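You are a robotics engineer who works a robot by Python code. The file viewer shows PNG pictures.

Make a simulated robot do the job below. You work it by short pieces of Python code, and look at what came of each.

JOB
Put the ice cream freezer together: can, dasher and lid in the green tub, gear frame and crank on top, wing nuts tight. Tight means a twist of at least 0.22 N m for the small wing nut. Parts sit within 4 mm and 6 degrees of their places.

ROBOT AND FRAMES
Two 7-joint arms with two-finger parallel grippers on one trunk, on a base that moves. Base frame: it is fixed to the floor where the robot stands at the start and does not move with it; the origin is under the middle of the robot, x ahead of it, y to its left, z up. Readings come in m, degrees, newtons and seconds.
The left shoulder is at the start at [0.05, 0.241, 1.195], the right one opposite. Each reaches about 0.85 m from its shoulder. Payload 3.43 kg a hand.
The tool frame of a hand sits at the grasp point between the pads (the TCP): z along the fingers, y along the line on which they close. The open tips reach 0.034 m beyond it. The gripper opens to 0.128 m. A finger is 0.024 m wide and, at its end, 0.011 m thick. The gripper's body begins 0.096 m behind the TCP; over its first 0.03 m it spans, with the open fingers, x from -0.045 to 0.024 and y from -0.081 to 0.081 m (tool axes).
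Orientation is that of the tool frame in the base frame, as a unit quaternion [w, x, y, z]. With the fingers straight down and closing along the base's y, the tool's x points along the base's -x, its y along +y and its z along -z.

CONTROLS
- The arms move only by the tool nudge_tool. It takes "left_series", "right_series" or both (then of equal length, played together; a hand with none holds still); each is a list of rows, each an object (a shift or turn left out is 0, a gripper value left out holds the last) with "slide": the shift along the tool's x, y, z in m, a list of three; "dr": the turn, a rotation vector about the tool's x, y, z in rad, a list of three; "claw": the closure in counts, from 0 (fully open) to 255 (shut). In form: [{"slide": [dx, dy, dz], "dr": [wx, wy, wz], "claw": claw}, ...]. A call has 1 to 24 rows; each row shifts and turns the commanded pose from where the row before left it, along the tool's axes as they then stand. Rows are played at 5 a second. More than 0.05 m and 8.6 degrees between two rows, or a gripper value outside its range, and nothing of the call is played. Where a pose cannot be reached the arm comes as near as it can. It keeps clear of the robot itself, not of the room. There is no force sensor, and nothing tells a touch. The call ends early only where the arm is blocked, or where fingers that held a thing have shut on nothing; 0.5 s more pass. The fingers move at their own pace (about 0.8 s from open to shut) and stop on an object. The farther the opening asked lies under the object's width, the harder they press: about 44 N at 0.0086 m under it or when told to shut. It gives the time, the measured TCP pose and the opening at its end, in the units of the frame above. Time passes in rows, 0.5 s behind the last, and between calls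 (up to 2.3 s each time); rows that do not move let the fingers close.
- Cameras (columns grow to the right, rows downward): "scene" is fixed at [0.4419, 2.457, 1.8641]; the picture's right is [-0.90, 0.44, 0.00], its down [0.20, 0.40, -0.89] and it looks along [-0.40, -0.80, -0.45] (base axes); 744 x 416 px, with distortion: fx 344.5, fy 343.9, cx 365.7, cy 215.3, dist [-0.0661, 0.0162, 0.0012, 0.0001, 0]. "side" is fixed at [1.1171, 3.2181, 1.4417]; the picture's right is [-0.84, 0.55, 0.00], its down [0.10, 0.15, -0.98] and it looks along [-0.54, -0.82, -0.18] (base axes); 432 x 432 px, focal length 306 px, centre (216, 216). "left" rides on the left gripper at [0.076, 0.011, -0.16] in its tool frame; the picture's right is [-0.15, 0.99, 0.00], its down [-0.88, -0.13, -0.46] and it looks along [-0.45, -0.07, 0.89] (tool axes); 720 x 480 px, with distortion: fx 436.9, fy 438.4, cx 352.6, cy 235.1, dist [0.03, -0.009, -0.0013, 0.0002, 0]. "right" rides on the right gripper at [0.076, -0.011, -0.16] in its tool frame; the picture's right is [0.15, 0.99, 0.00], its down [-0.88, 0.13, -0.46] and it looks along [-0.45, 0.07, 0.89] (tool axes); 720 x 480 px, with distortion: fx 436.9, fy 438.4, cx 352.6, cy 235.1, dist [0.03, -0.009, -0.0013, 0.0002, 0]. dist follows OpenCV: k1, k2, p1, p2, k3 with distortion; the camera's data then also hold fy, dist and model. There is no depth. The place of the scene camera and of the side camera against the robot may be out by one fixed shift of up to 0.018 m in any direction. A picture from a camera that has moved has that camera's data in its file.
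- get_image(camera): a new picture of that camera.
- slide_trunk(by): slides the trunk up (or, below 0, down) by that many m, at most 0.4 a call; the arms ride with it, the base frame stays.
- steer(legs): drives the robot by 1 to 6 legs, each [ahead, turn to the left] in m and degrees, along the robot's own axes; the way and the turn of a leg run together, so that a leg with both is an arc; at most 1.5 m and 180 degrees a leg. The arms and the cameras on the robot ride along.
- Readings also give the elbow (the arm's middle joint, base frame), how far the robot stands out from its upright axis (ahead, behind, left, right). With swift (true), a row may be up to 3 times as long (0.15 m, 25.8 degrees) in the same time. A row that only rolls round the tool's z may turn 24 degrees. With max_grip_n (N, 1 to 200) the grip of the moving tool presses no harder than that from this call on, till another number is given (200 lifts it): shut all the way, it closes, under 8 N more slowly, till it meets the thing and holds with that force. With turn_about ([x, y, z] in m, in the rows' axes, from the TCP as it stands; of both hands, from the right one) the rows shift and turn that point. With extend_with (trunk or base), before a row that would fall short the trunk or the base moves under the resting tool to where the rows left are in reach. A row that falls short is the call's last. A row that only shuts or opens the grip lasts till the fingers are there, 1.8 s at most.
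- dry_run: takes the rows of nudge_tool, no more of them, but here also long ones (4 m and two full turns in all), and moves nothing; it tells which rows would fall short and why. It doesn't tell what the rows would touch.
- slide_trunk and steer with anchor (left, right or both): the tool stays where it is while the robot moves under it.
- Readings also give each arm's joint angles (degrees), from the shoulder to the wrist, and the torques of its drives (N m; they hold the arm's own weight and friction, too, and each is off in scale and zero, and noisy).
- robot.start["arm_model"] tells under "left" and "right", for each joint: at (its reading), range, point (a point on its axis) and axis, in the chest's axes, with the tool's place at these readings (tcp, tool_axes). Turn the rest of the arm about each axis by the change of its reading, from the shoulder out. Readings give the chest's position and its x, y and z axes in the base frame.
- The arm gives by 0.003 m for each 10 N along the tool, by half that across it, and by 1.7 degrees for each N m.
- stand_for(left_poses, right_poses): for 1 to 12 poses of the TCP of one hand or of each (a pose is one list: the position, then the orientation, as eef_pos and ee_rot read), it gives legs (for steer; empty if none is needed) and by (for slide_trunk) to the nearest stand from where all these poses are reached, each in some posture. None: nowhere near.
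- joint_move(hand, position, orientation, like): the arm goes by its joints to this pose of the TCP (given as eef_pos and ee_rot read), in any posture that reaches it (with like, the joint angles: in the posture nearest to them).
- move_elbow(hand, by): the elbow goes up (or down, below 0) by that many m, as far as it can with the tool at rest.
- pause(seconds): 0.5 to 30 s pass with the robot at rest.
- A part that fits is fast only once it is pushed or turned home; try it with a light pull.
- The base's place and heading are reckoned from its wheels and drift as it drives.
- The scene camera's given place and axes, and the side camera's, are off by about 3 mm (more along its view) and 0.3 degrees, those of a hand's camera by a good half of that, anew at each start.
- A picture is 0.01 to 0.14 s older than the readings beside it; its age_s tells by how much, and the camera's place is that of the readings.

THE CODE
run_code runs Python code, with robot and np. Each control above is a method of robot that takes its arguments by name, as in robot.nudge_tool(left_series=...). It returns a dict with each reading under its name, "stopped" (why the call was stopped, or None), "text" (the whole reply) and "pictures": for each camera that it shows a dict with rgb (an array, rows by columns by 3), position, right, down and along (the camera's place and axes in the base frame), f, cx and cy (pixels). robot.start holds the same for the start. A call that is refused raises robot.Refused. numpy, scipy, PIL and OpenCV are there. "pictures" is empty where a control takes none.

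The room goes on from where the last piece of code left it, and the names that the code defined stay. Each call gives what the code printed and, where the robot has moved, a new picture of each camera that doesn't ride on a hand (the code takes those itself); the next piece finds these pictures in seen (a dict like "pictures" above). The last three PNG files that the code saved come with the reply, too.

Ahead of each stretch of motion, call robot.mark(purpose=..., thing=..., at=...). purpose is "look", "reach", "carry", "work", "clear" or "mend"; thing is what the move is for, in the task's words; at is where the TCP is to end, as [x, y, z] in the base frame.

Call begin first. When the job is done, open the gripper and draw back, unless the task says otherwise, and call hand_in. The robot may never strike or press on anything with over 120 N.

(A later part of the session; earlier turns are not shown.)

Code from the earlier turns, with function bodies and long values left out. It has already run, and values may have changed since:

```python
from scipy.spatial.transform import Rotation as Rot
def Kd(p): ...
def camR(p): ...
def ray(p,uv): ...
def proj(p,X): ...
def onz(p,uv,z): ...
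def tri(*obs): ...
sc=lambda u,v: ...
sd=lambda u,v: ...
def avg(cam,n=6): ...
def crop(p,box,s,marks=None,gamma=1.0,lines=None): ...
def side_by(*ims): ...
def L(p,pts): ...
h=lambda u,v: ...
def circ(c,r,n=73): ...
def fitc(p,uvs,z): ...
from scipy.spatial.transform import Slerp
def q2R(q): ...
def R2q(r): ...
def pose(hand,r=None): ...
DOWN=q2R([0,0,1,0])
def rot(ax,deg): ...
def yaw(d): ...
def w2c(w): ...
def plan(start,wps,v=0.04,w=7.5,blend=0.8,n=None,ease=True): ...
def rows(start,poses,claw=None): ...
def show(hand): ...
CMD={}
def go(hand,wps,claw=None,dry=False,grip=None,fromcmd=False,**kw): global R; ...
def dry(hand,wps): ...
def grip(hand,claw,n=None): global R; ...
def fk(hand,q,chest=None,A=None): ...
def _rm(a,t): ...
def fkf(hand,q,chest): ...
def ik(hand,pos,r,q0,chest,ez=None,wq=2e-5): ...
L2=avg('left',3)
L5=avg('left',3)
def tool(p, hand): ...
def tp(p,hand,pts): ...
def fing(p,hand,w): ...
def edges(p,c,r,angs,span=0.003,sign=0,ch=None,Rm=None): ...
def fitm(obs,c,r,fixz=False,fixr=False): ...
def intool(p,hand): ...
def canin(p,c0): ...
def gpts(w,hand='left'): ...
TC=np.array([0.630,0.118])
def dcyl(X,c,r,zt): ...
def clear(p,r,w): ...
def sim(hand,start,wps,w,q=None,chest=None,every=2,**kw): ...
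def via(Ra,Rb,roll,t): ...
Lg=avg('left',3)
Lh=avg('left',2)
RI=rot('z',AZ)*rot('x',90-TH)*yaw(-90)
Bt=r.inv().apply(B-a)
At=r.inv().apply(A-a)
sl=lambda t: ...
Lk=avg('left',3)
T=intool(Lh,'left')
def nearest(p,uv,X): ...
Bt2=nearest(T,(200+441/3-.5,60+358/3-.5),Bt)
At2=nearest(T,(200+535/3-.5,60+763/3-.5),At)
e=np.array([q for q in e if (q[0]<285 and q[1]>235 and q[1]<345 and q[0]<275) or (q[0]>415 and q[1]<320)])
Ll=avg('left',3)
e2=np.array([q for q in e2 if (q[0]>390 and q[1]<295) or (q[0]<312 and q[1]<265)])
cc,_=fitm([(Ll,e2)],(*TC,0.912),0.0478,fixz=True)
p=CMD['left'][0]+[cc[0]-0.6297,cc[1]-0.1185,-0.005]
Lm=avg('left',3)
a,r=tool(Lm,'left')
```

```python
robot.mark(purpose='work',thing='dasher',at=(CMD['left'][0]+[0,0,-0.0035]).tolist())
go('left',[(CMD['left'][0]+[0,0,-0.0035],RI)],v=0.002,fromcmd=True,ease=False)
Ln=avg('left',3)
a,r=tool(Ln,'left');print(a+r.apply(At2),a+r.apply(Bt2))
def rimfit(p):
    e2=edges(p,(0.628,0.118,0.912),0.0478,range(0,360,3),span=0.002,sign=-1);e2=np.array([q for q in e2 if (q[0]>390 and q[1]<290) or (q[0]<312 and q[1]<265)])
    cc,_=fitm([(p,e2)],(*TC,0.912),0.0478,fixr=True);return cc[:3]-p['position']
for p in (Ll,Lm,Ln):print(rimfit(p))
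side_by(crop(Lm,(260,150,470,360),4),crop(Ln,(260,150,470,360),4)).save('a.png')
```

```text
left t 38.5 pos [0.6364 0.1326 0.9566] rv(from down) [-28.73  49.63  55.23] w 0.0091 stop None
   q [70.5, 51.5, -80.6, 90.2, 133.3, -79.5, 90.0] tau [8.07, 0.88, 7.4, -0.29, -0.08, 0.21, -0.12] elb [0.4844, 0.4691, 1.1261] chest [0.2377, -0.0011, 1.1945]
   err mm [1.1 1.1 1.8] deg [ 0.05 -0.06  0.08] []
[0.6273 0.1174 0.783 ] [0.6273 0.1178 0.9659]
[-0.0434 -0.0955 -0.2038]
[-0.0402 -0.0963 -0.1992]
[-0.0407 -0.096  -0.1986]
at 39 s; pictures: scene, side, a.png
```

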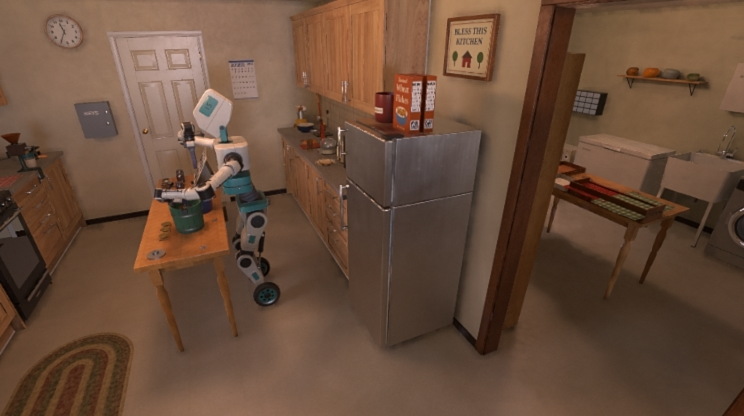

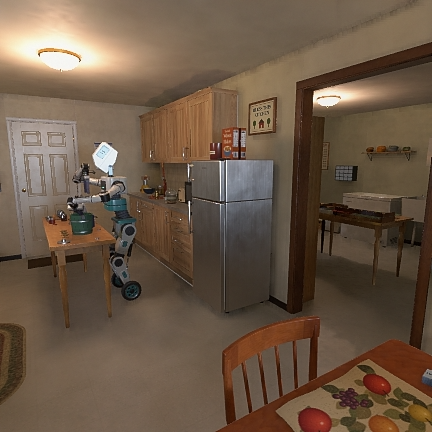

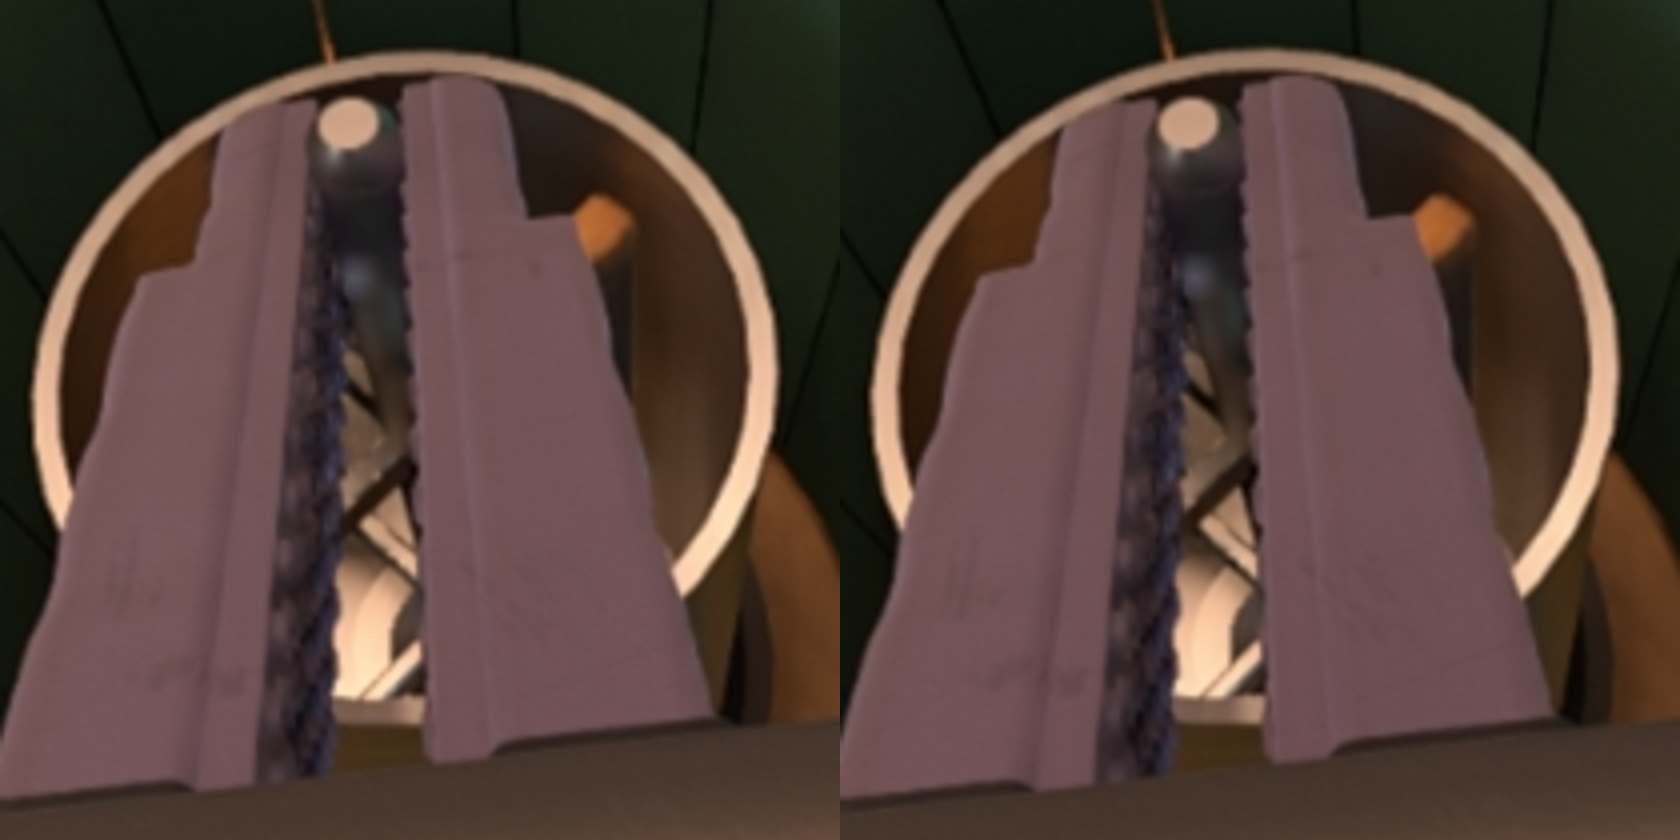

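```python
p=CMD['left'][0]
robot.mark(purpose='clear',thing='dasher',at=(p+[0.02,0.035,0.06]).tolist())
go('left',[(p+[0,0,0.003],RI)],claw=w2c(0.065),fromcmd=True,n=3,ease=False)
Lo=avg('left',3)
RL=yaw(55)
robot.mark(purpose='reach',thing='lid',at=[0.8275,0.404,0.806])
W=[(p+[0.02,0.035,0.065],RI),((0.76,0.30,1.0),Slerp([0,1],Rot.concatenate([RI,RL]))(0.7)),((0.8275,0.404,0.875),RL)]
sim('left',CMD['left'],W,0.065,every=2)
crop(Lo,(0,0,720,480),2,gamma=.8).save('a.png')
```

```text
left t 39.6 pos [0.6367 0.1314 0.9578] rv(from down) [-28.88  50.05  55.27] w 0.0655 stop None
   q [70.3, 51.4, -80.5, 90.0, 133.5, -79.6, 90.0] tau [9.78, 1.51, 9.44, 0.42, 0.69, 0.0, -0.01] elb [0.4862, 0.4675, 1.1289] chest [0.2381, -0.0011, 1.1943]
   err mm [ 1.4 -0.1 -0. ] deg [-0.24  0.24  0.15] []
0 [0.64  0.14  0.973] [ 72.  52. -80.  90. 134. -82.  91.] 0.0 elb [0.49 0.47 1.13] clr [0.032 0.029 0.183 0.184]
2 [0.662 0.175 1.017] [ 78.  53. -78.  85. 135. -90.  92.] 0.0 elb [0.49 0.48 1.16] clr [0.047 0.044 0.239 0.226]
4 [0.699 0.222 1.012] [ 84.  51. -81.  79. 124. -95.  89.] 0.0 elb [0.5  0.47 1.18] clr [0.034 0.021 0.289 0.217]
6 [0.736 0.27  1.004] [ 89.  49. -84.  74. 113. -97.  85.] 0.0 elb [0.51 0.46 1.19] clr [0.068 0.064 0.346 0.208]
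8 [0.77  0.316 0.981] [ 90.  47. -87.  69. 103. -95.  79.] 0.0 elb [0.51 0.46 1.2 ] clr [0.122 0.125 0.401 0.184]
10 [0.799 0.359 0.929] [ 86.  46. -90.  62.  96. -89.  72.] 0.0 elb [0.52 0.45 1.18] clr [0.175 0.164 0.43  0.133]
12 [0.823 0.396 0.884] [ 83.  43. -92.  53.  91. -82.  66.] 0.0 elb [0.53 0.44 1.17] clr [0.163 0.158 0.437 0.09 ]
13 [0.828 0.404 0.875] [ 82.  42. -93.  51.  90. -80.  64.] 0.0 elb [0.53 0.43 1.16] clr [0.163 0.159 0.439 0.081]
at 40 s; pictures: scene, side, a.png
```

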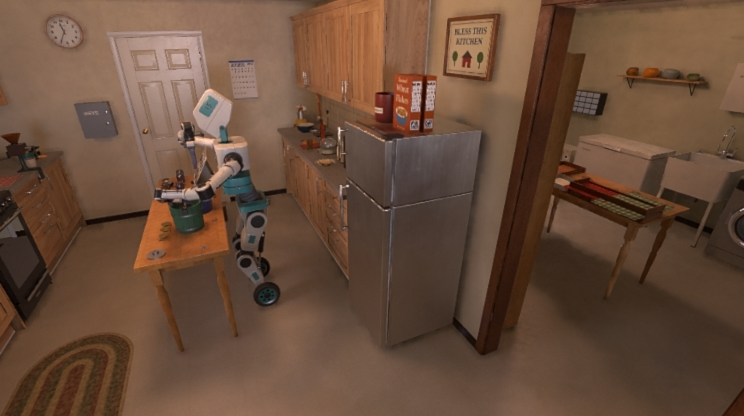

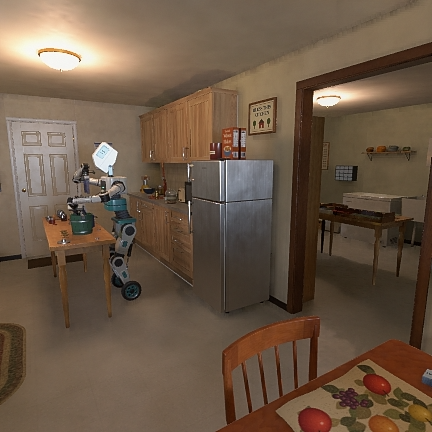

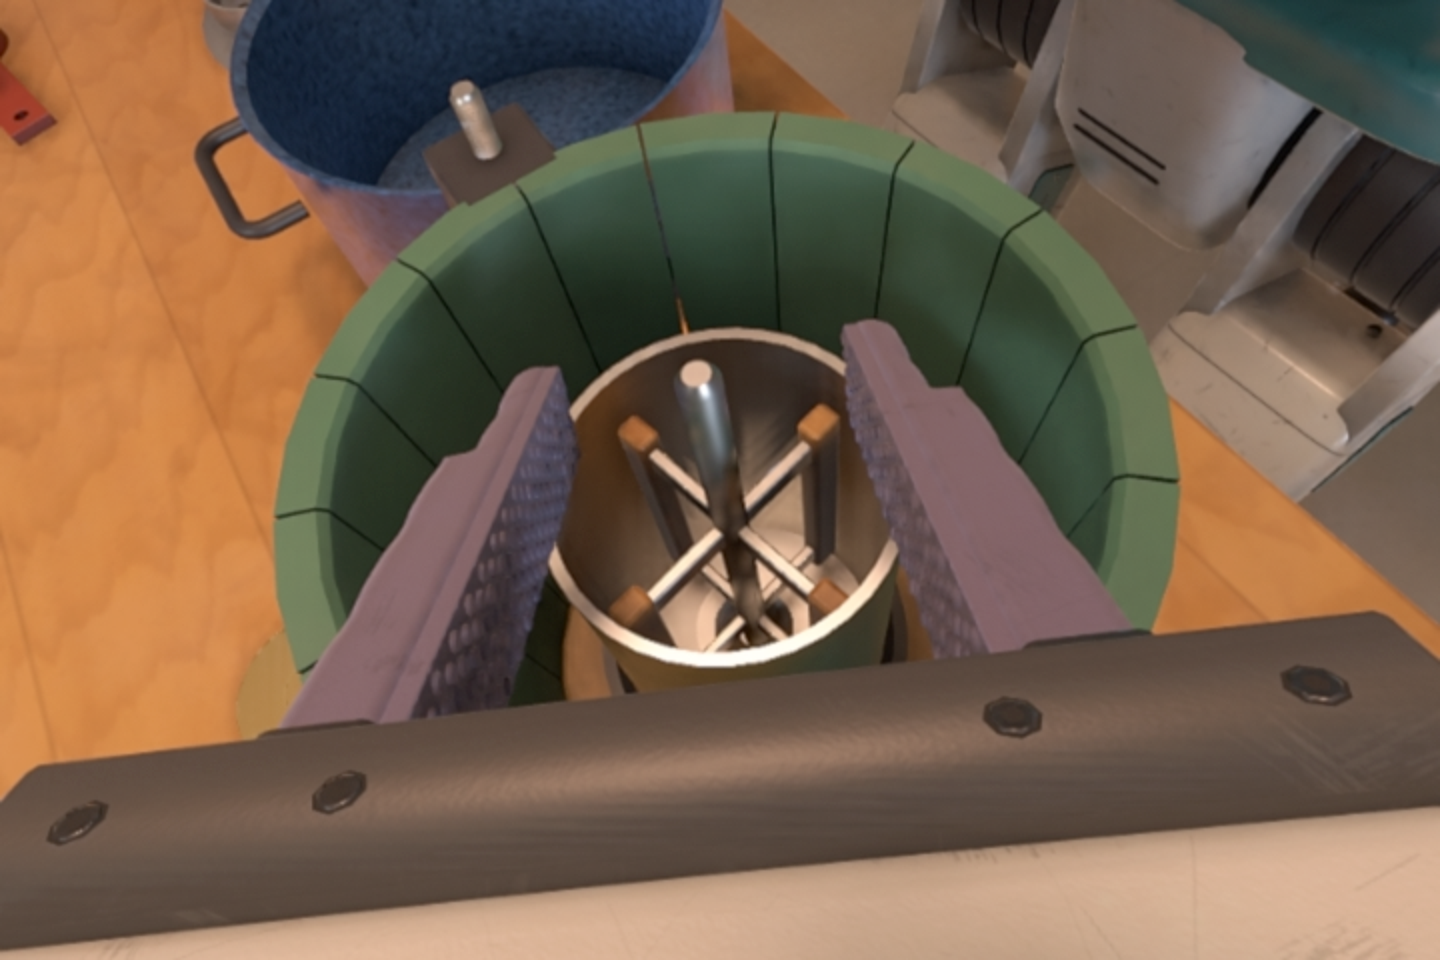

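```python
print('shaft top',onz(Lo,h(696,374),0.966))
W=[(p+[0.02,0.035,0.072],RI),((0.76,0.30,1.01),Slerp([0,1],Rot.concatenate([RI,RL]))(0.7)),((0.8275,0.404,0.865),RL)]
go('left',W,fromcmd=True)
Lp=avg('left',3)
crop(Lp,(180,60,540,360),4,lines=[proj(Lp,circ((0.8275,0.404,0.7868),0.0175)),proj(Lp,circ((0.8275,0.404,0.769),0.052))]).save('l.png')
```

```text
shaft top [0.6297 0.1212 0.966 ]
left t 43.0 pos [0.8256 0.405  0.8677] rv(from down) [ 0.24  0.12 54.87] w 0.0655 stop None
   q [81.6, 41.2, -92.4, 49.4, 90.2, -80.1, 63.4] tau [12.91, 1.54, 7.25, -1.32, -0.07, 0.04, 0.05] elb [0.5303, 0.4289, 1.1555] chest [0.2382, -0.0003, 1.1922]
   err mm [-1.9  1.   2.7] deg [ 0.15  0.21 -0.13] []
at 43 s; pictures: scene, side, l.png
```

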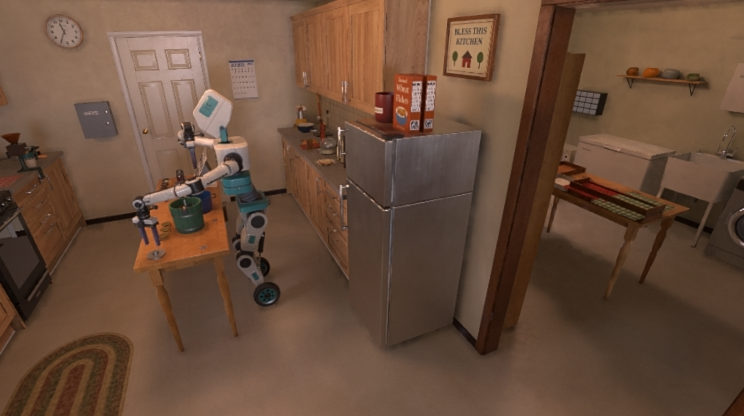

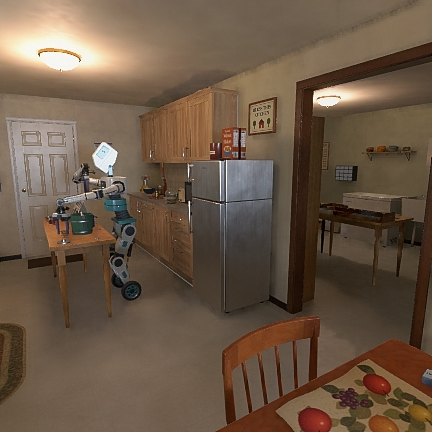

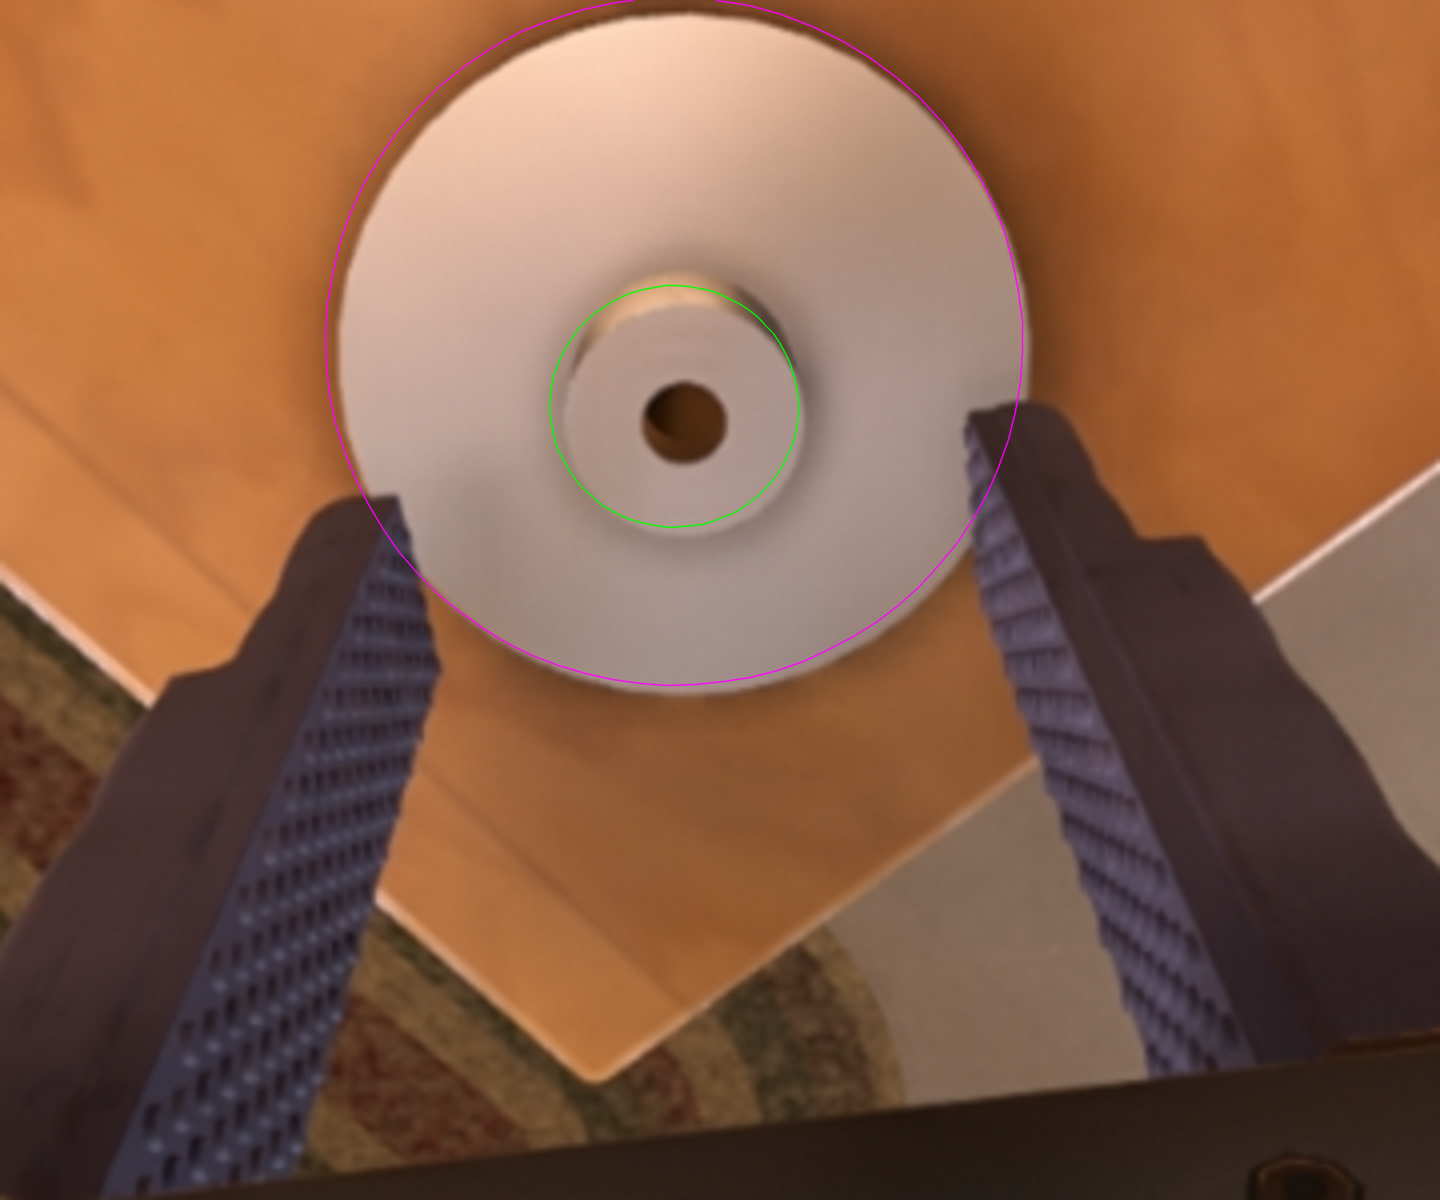

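```python
def hole(p,c,r,span=0.003,sign=1,**kw):
    e=edges(p,c,r,range(0,360,15),span=span,sign=sign);c2,s=fitm([(p,e)],c,r,**kw)
    e=edges(p,c2[:3],c2[3],range(0,360,15),span=0.0015,sign=sign);return fitm([(p,e)],c2[:3],r,**kw)
c0=onz(Lp,(180+684/4-.5,60+423/4-.5),0.7868)
hc,_=hole(Lp,c0,0.006,fixz=True);print(hc,_)
e=edges(Lp,(*hc[:2],0.769),0.052,list(range(150,340,8))+list(range(20,100,8)),sign=-1,ch=(0,0,1))
e2=edges(L2,(0.8275,0.404,0.769),0.052,list(range(-130,130,8)),sign=-1,ch=(0,0,1))
for z in (0.766,0.769,0.772):print(fitm([(Lp,e)],(*hc[:2],z),0.052,fixz=True),fitm([(L2,e2)],(*hc[:2],z),0.052,fixz=True))
a,r=tool(Lp,'left');print(a)
tgt=np.array([*hc[:2],0.8055])+RL.apply([0.001,0.0002,0])
go('left',[(CMD['left'][0]+tgt-a,RL)],v=0.022,fromcmd=True)
Lq=avg('left',2)
grip('left',255)
Lr=avg('left',3)
side_by(crop(Lq,(200,60,520,380),3),crop(Lr,(200,60,520,380),3)).save('l.png')
```

```text
[0.8278 0.4065 0.7868 0.0059] 5e-05
(array([0.8284, 0.4071, 0.766 , 0.0524]), np.float64(7e-05)) (array([0.8293, 0.404 , 0.766 , 0.0523]), np.float64(0.00011))
(array([0.8277, 0.4065, 0.769 , 0.0517]), np.float64(7e-05)) (array([0.8275, 0.4043, 0.769 , 0.0519]), np.float64(0.00011))
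(array([0.8271, 0.4058, 0.772 , 0.0511]), np.float64(7e-05)) (array([0.8257, 0.4046, 0.772 , 0.0515]), np.float64(0.00011))
[0.8264 0.4062 0.8651]
left t 44.5 pos [0.8272 0.4049 0.8045] rv(from down) [ 0.12  0.   54.87] w 0.0655 stop None
   q [74.8, 37.3, -91.3, 42.4, 89.4, -74.2, 60.5] tau [12.58, 2.19, 6.54, -1.01, -0.07, 0.07, 0.05] elb [0.5359, 0.4124, 1.121] chest [0.2381, -0.0003, 1.1922]
   err mm [-0.9  1.3 -0.9] deg [ 0.1   0.05 -0.13] []
left t 45.8 pos [0.8269 0.405  0.8046] rv(from down) [ 0.   -0.12 54.92] w 0.0325 stop None
   q [74.7, 37.8, -91.2, 43.2, 89.3, -73.9, 60.8] tau [12.29, 1.67, 6.25, -1.04, 0.03, -0.01, 0.01] elb [0.5364, 0.4089, 1.1239] chest [0.2382, -0.0004, 1.1922]
at 46 s; pictures: scene, side, l.png
```

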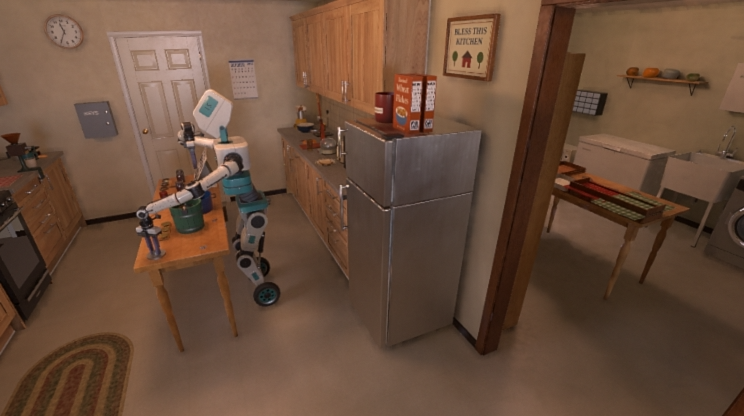

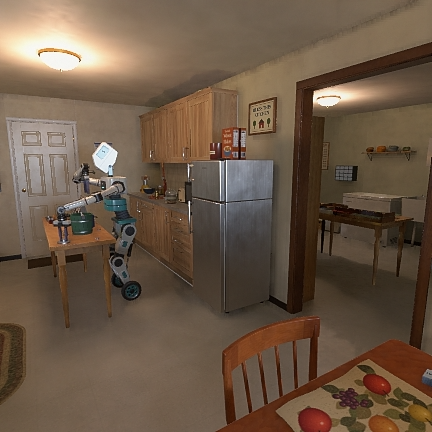

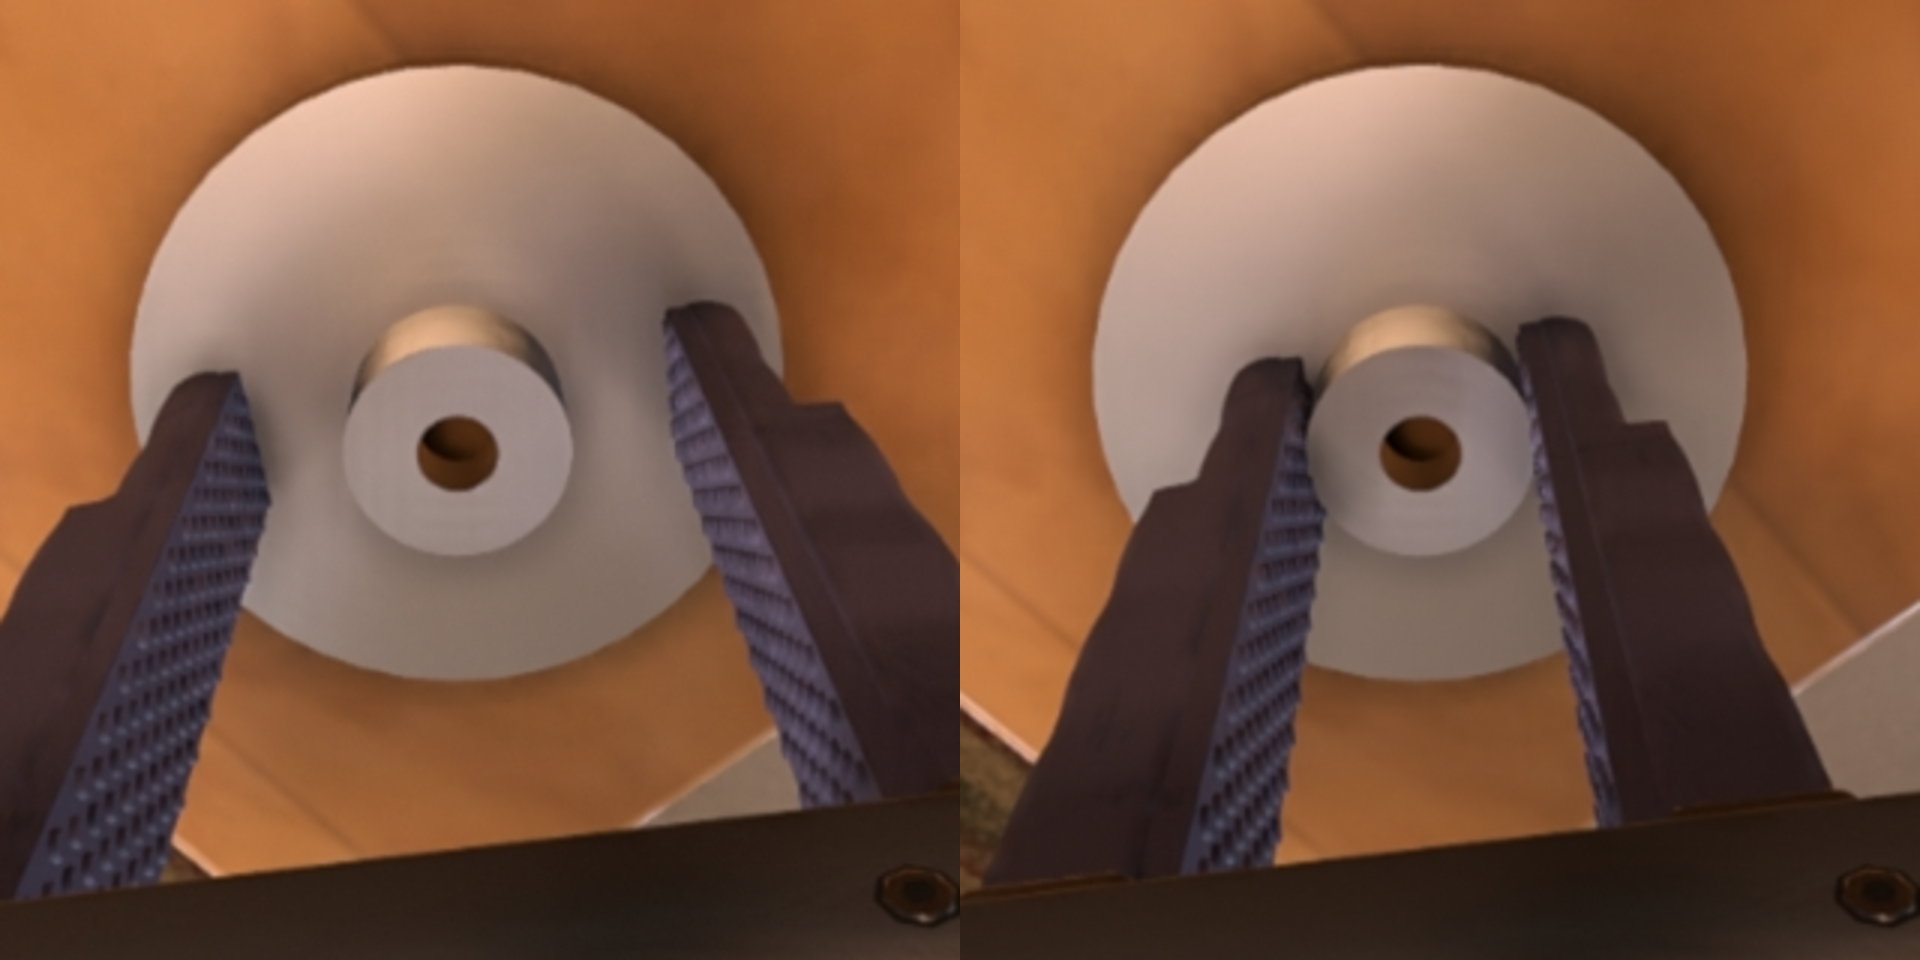

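```python
robot.mark(purpose='carry',thing='lid',at=[0.629,0.119,0.951])
go('left',[((0.82,0.39,0.92),yaw(45)),((0.76,0.29,1.03),yaw(20)),((0.673,0.168,1.028),DOWN)],v=0.035,blend=1.3,fromcmd=True)
Ls=avg('left',3);Rs=avg('right',3)
crop(Ls,(0,0,720,480),2,gamma=.8).save('l.png');crop(Rs,(420,120,720,400),4,gamma=.8).save('r.png')
```

```text
left t 49.0 pos [0.6722 0.169  1.028 ] rv(from down) [ 0.11 -0.11  0.11] w 0.0325 stop None
   q [97.9, 42.0, -86.8, 106.8, 98.0, -96.3, 65.6] tau [10.06, -0.67, 10.02, -1.6, 0.02, 0.13, 0.06] elb [0.5296, 0.4344, 1.2274] chest [0.2375, -0.0009, 1.1923]
   err mm [-0.8  1.   0. ] deg [ 0.11 -0.11  0.11] []
at 49 s; pictures: scene, side, l.png, r.png
```

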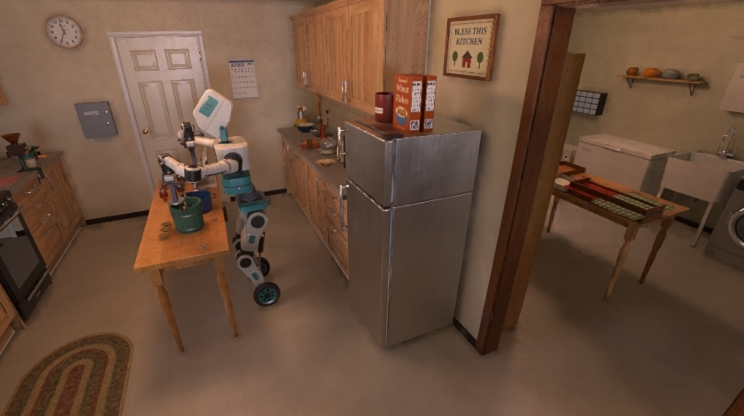

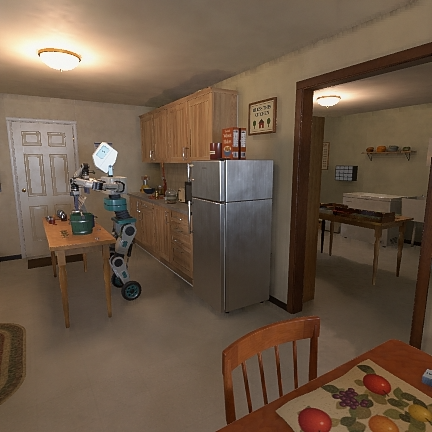

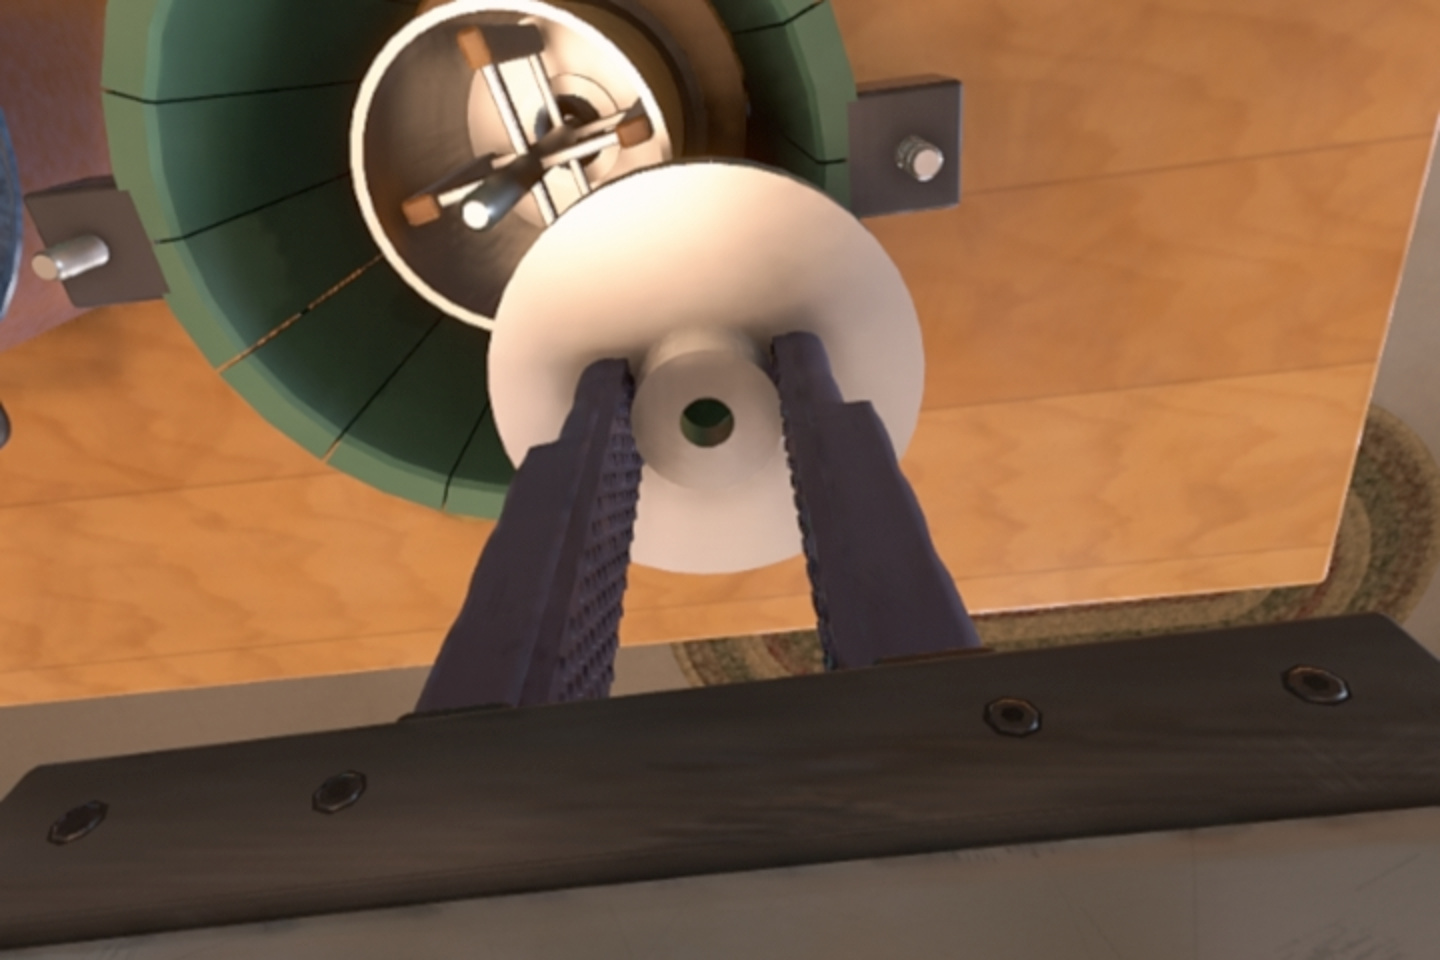

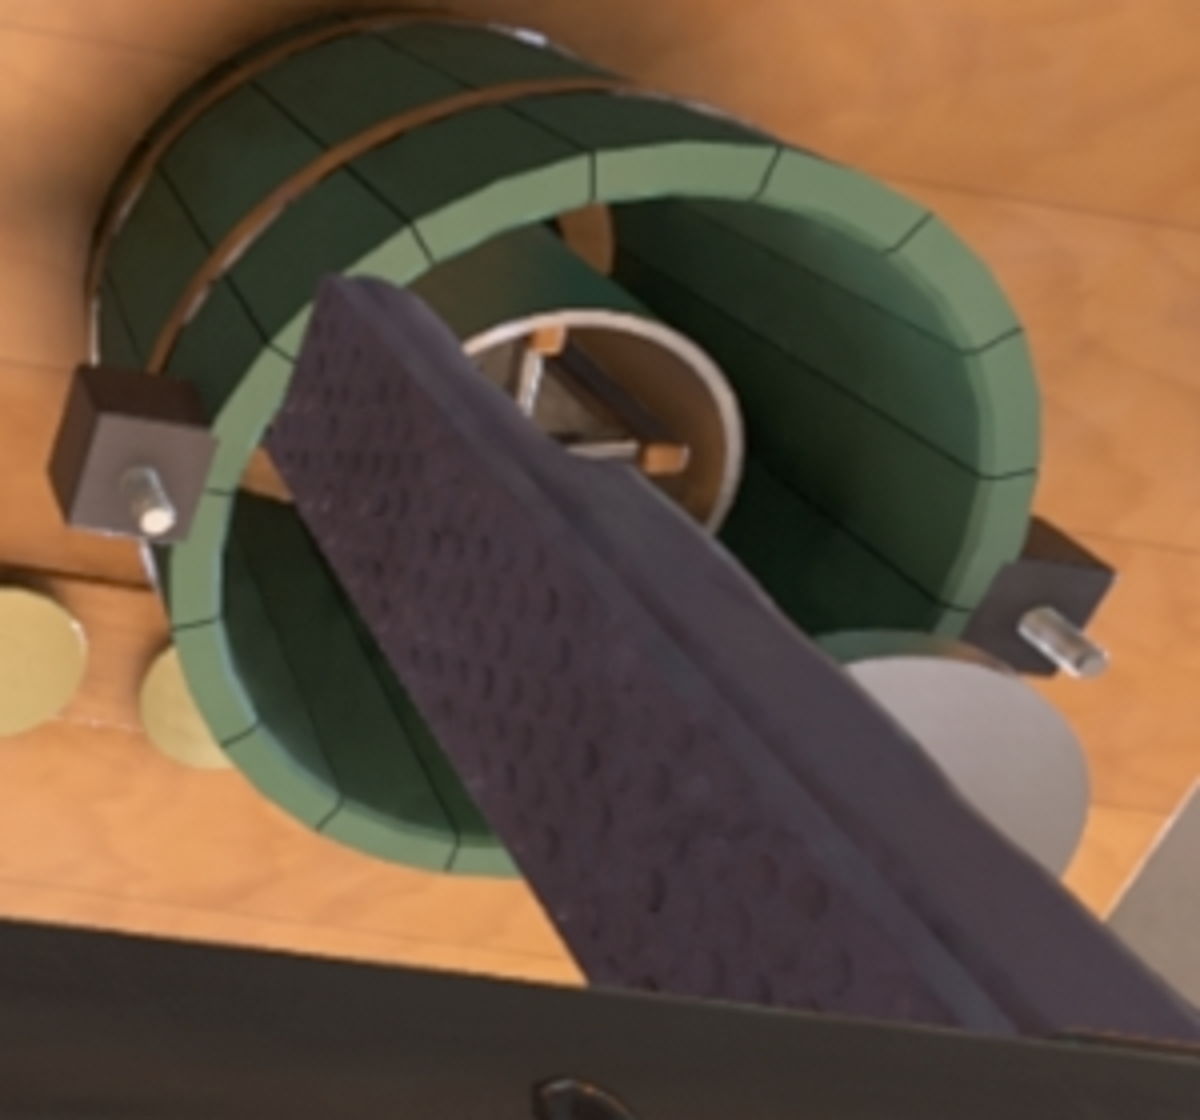

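```python
a,r=tool(Ls,'left');print(a)
sh=onz(Ls,h(475,214),0.966);print('shaft',sh,tri((Ls,h(475,214)),(Lo,h(696,374))))
sl_,sr_=onz(Ls,h(927,163),0.964),onz(Ls,h(44,267),0.964);print(sl_,sr_,(sl_+sr_)/2,np.linalg.norm(sl_-sr_))
e=edges(Ls,(0.629,0.118,0.912),0.0478,range(90,340,6),span=0.003,sign=-1);e=np.array([q for q in e if not(q[0]>243 and q[1]>75)])
cc,_=fitm([(Ls,e)],(0.629,0.118,0.912),0.0478,fixz=True);print('can',cc,_)
def lidin(p):
    T=intool(p,'left');c0=onz(T,h(707,422),0.018);hc,_=hole(T,c0,0.0059,fixz=True)
    e=edges(T,(*hc[:2],0.036),0.0518,list(range(60,104,4))+list(range(-104,-60,4))+list(range(165,200,4)),span=0.002,sign=-1,ch=(0,0,1))
    pc,s=fitm([(T,e)],(*hc[:2],0.036),0.0518,fixr=True);print('hole',hc,'plate',pc,s);return pc
lidin(Lr);pc=lidin(Ls)
print('lid now',a+r.apply(pc[:3]))
```

```text
[0.6714 0.1694 1.0263]
shaft [0.6291 0.1181 0.966 ] (array([0.6291, 0.1178, 0.9621]), [array([ 1.2, -1.5]), array([-2.2, -0.8])])
[0.6337 0.2286 0.964 ] [0.6271 0.007  0.964 ] [0.6304 0.1178 0.964 ] 0.22163917091415025
can [0.6295 0.1172 0.912  0.048 ] 7e-05
hole [-0.0025 -0.0003  0.018   0.006 ] plate [-0.0021 -0.0003  0.035   0.0518] 6e-05
hole [-0.0025 -0.0003  0.018   0.006 ] plate [-0.002  -0.0004  0.0349  0.0518] 6e-05
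lid now [0.6734 0.169  0.9914]
at 49 s; pictures: none, as the robot has not moved
```

```python
p=CMD['left'][0]+[-0.0442,-0.0511,0]
go('left',[(p+[0,0,-0.002],DOWN),(p+[0,0,-0.048],DOWN)],v=0.012,blend=0.6,fromcmd=True)
Lt=avg('left',3)
a,r=tool(Lt,'left');pc=lidin(Lt);print('lid now',a+r.apply(pc[:3]))
crop(Lt,(0,0,720,480),2,gamma=.9).save('l.png')
```

```text
left t 51.7 pos [0.6298 0.1172 0.9791] rv(from down) [ 0.11 -0.11  0.11] w 0.0325 stop None
   q [94.0, 36.2, -90.4, 114.7, 93.7, -90.4, 78.7] tau [10.13, -0.34, 9.52, -1.19, -0.05, 0.1, 0.04] elb [0.5512, 0.4048, 1.211] chest [0.2376, -0.0009, 1.1924]
   err mm [ 1.   0.3 -0.9] deg [ 0.11 -0.11  0.11] []
hole [-0.0025 -0.0002  0.018   0.0061] plate [-0.002  -0.0003  0.0346  0.0518] 6e-05
lid now [0.6301 0.1158 0.944 ]
at 52 s; pictures: scene, side, l.png
```

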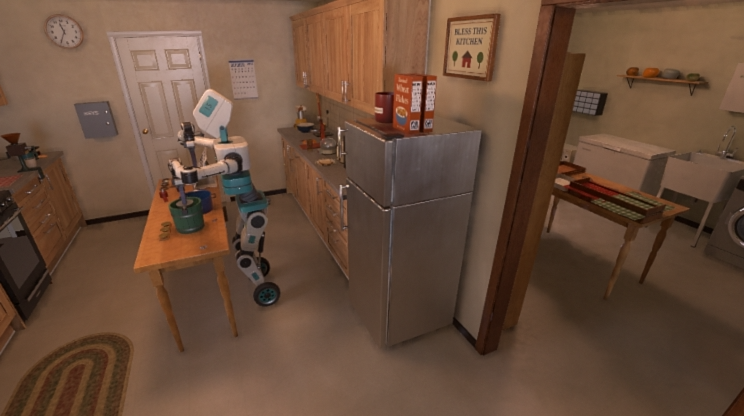

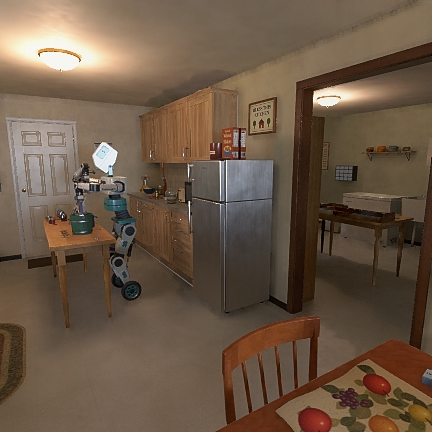

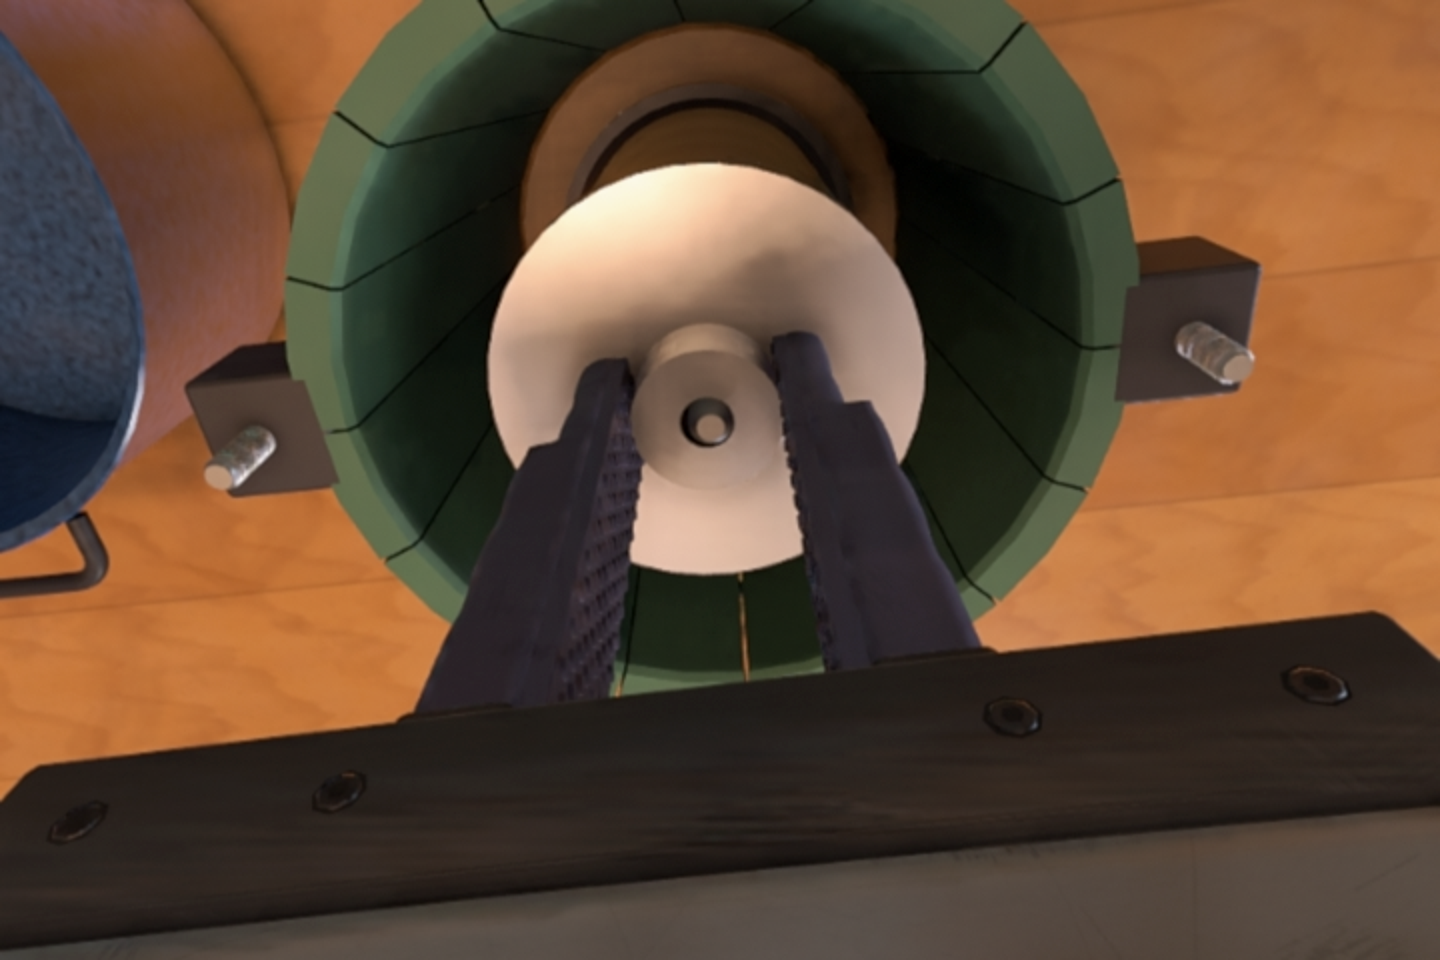

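```python
sl_,sr_=onz(Lt,h(1238,367),0.964),onz(Lt,h(217,477),0.964);m=(sl_+sr_)/2;print(sl_,sr_,m,np.linalg.norm(sl_-sr_))
d=m[:2]+[-0.0009,-0.0006]-(a+r.apply(pc[:3]))[:2];print(d)
assert np.abs(d).max()<0.003
p=CMD['left'][0]+[d[0],d[1],0]
robot.mark(purpose='work',thing='lid',at=(p+[0,0,-0.033]).tolist())
go('left',[(p+[0,0,-0.012],DOWN),(p+[0,0,-0.033],DOWN)],v=0.008,fromcmd=True)
Lu=avg('left',3);Ru=avg('right',3)
a,r=tool(Lu,'left');pc=lidin(Lu);print('lid now',a+r.apply(pc[:3]))
crop(Lu,(0,0,720,480),2,gamma=.9).save('l.png');side_by(crop(Rs,(500,160,640,280),6,gamma=.8),crop(Ru,(500,160,640,280),6,gamma=.8)).save('r.png')
```

```text
[0.6328 0.228  0.964 ] [0.6264 0.0057 0.964 ] [0.6296 0.1168 0.964 ] 0.22237702190954564
[-0.0014  0.0004]
left t 53.2 pos [0.6274 0.1178 0.9523] rv(from down) [ 0.11 -0.11  0.11] w 0.0325 stop None
   q [91.0, 36.5, -92.3, 115.0, 89.9, -88.3, 78.8] tau [7.73, -1.13, 6.07, -1.36, -0.16, 0.38, -0.01] elb [0.5491, 0.4084, 1.1967] chest [0.2384, -0.0006, 1.1942]
   err mm [-0.   0.5  5.3] deg [ 0.11 -0.11  0.11] []
hole [-0.0026 -0.0003  0.018   0.0061] plate [-0.0019 -0.0003  0.0347  0.0518] 6e-05
lid now [0.6291 0.1167 0.9158]
at 53 s; pictures: scene, side, l.png, r.png
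```

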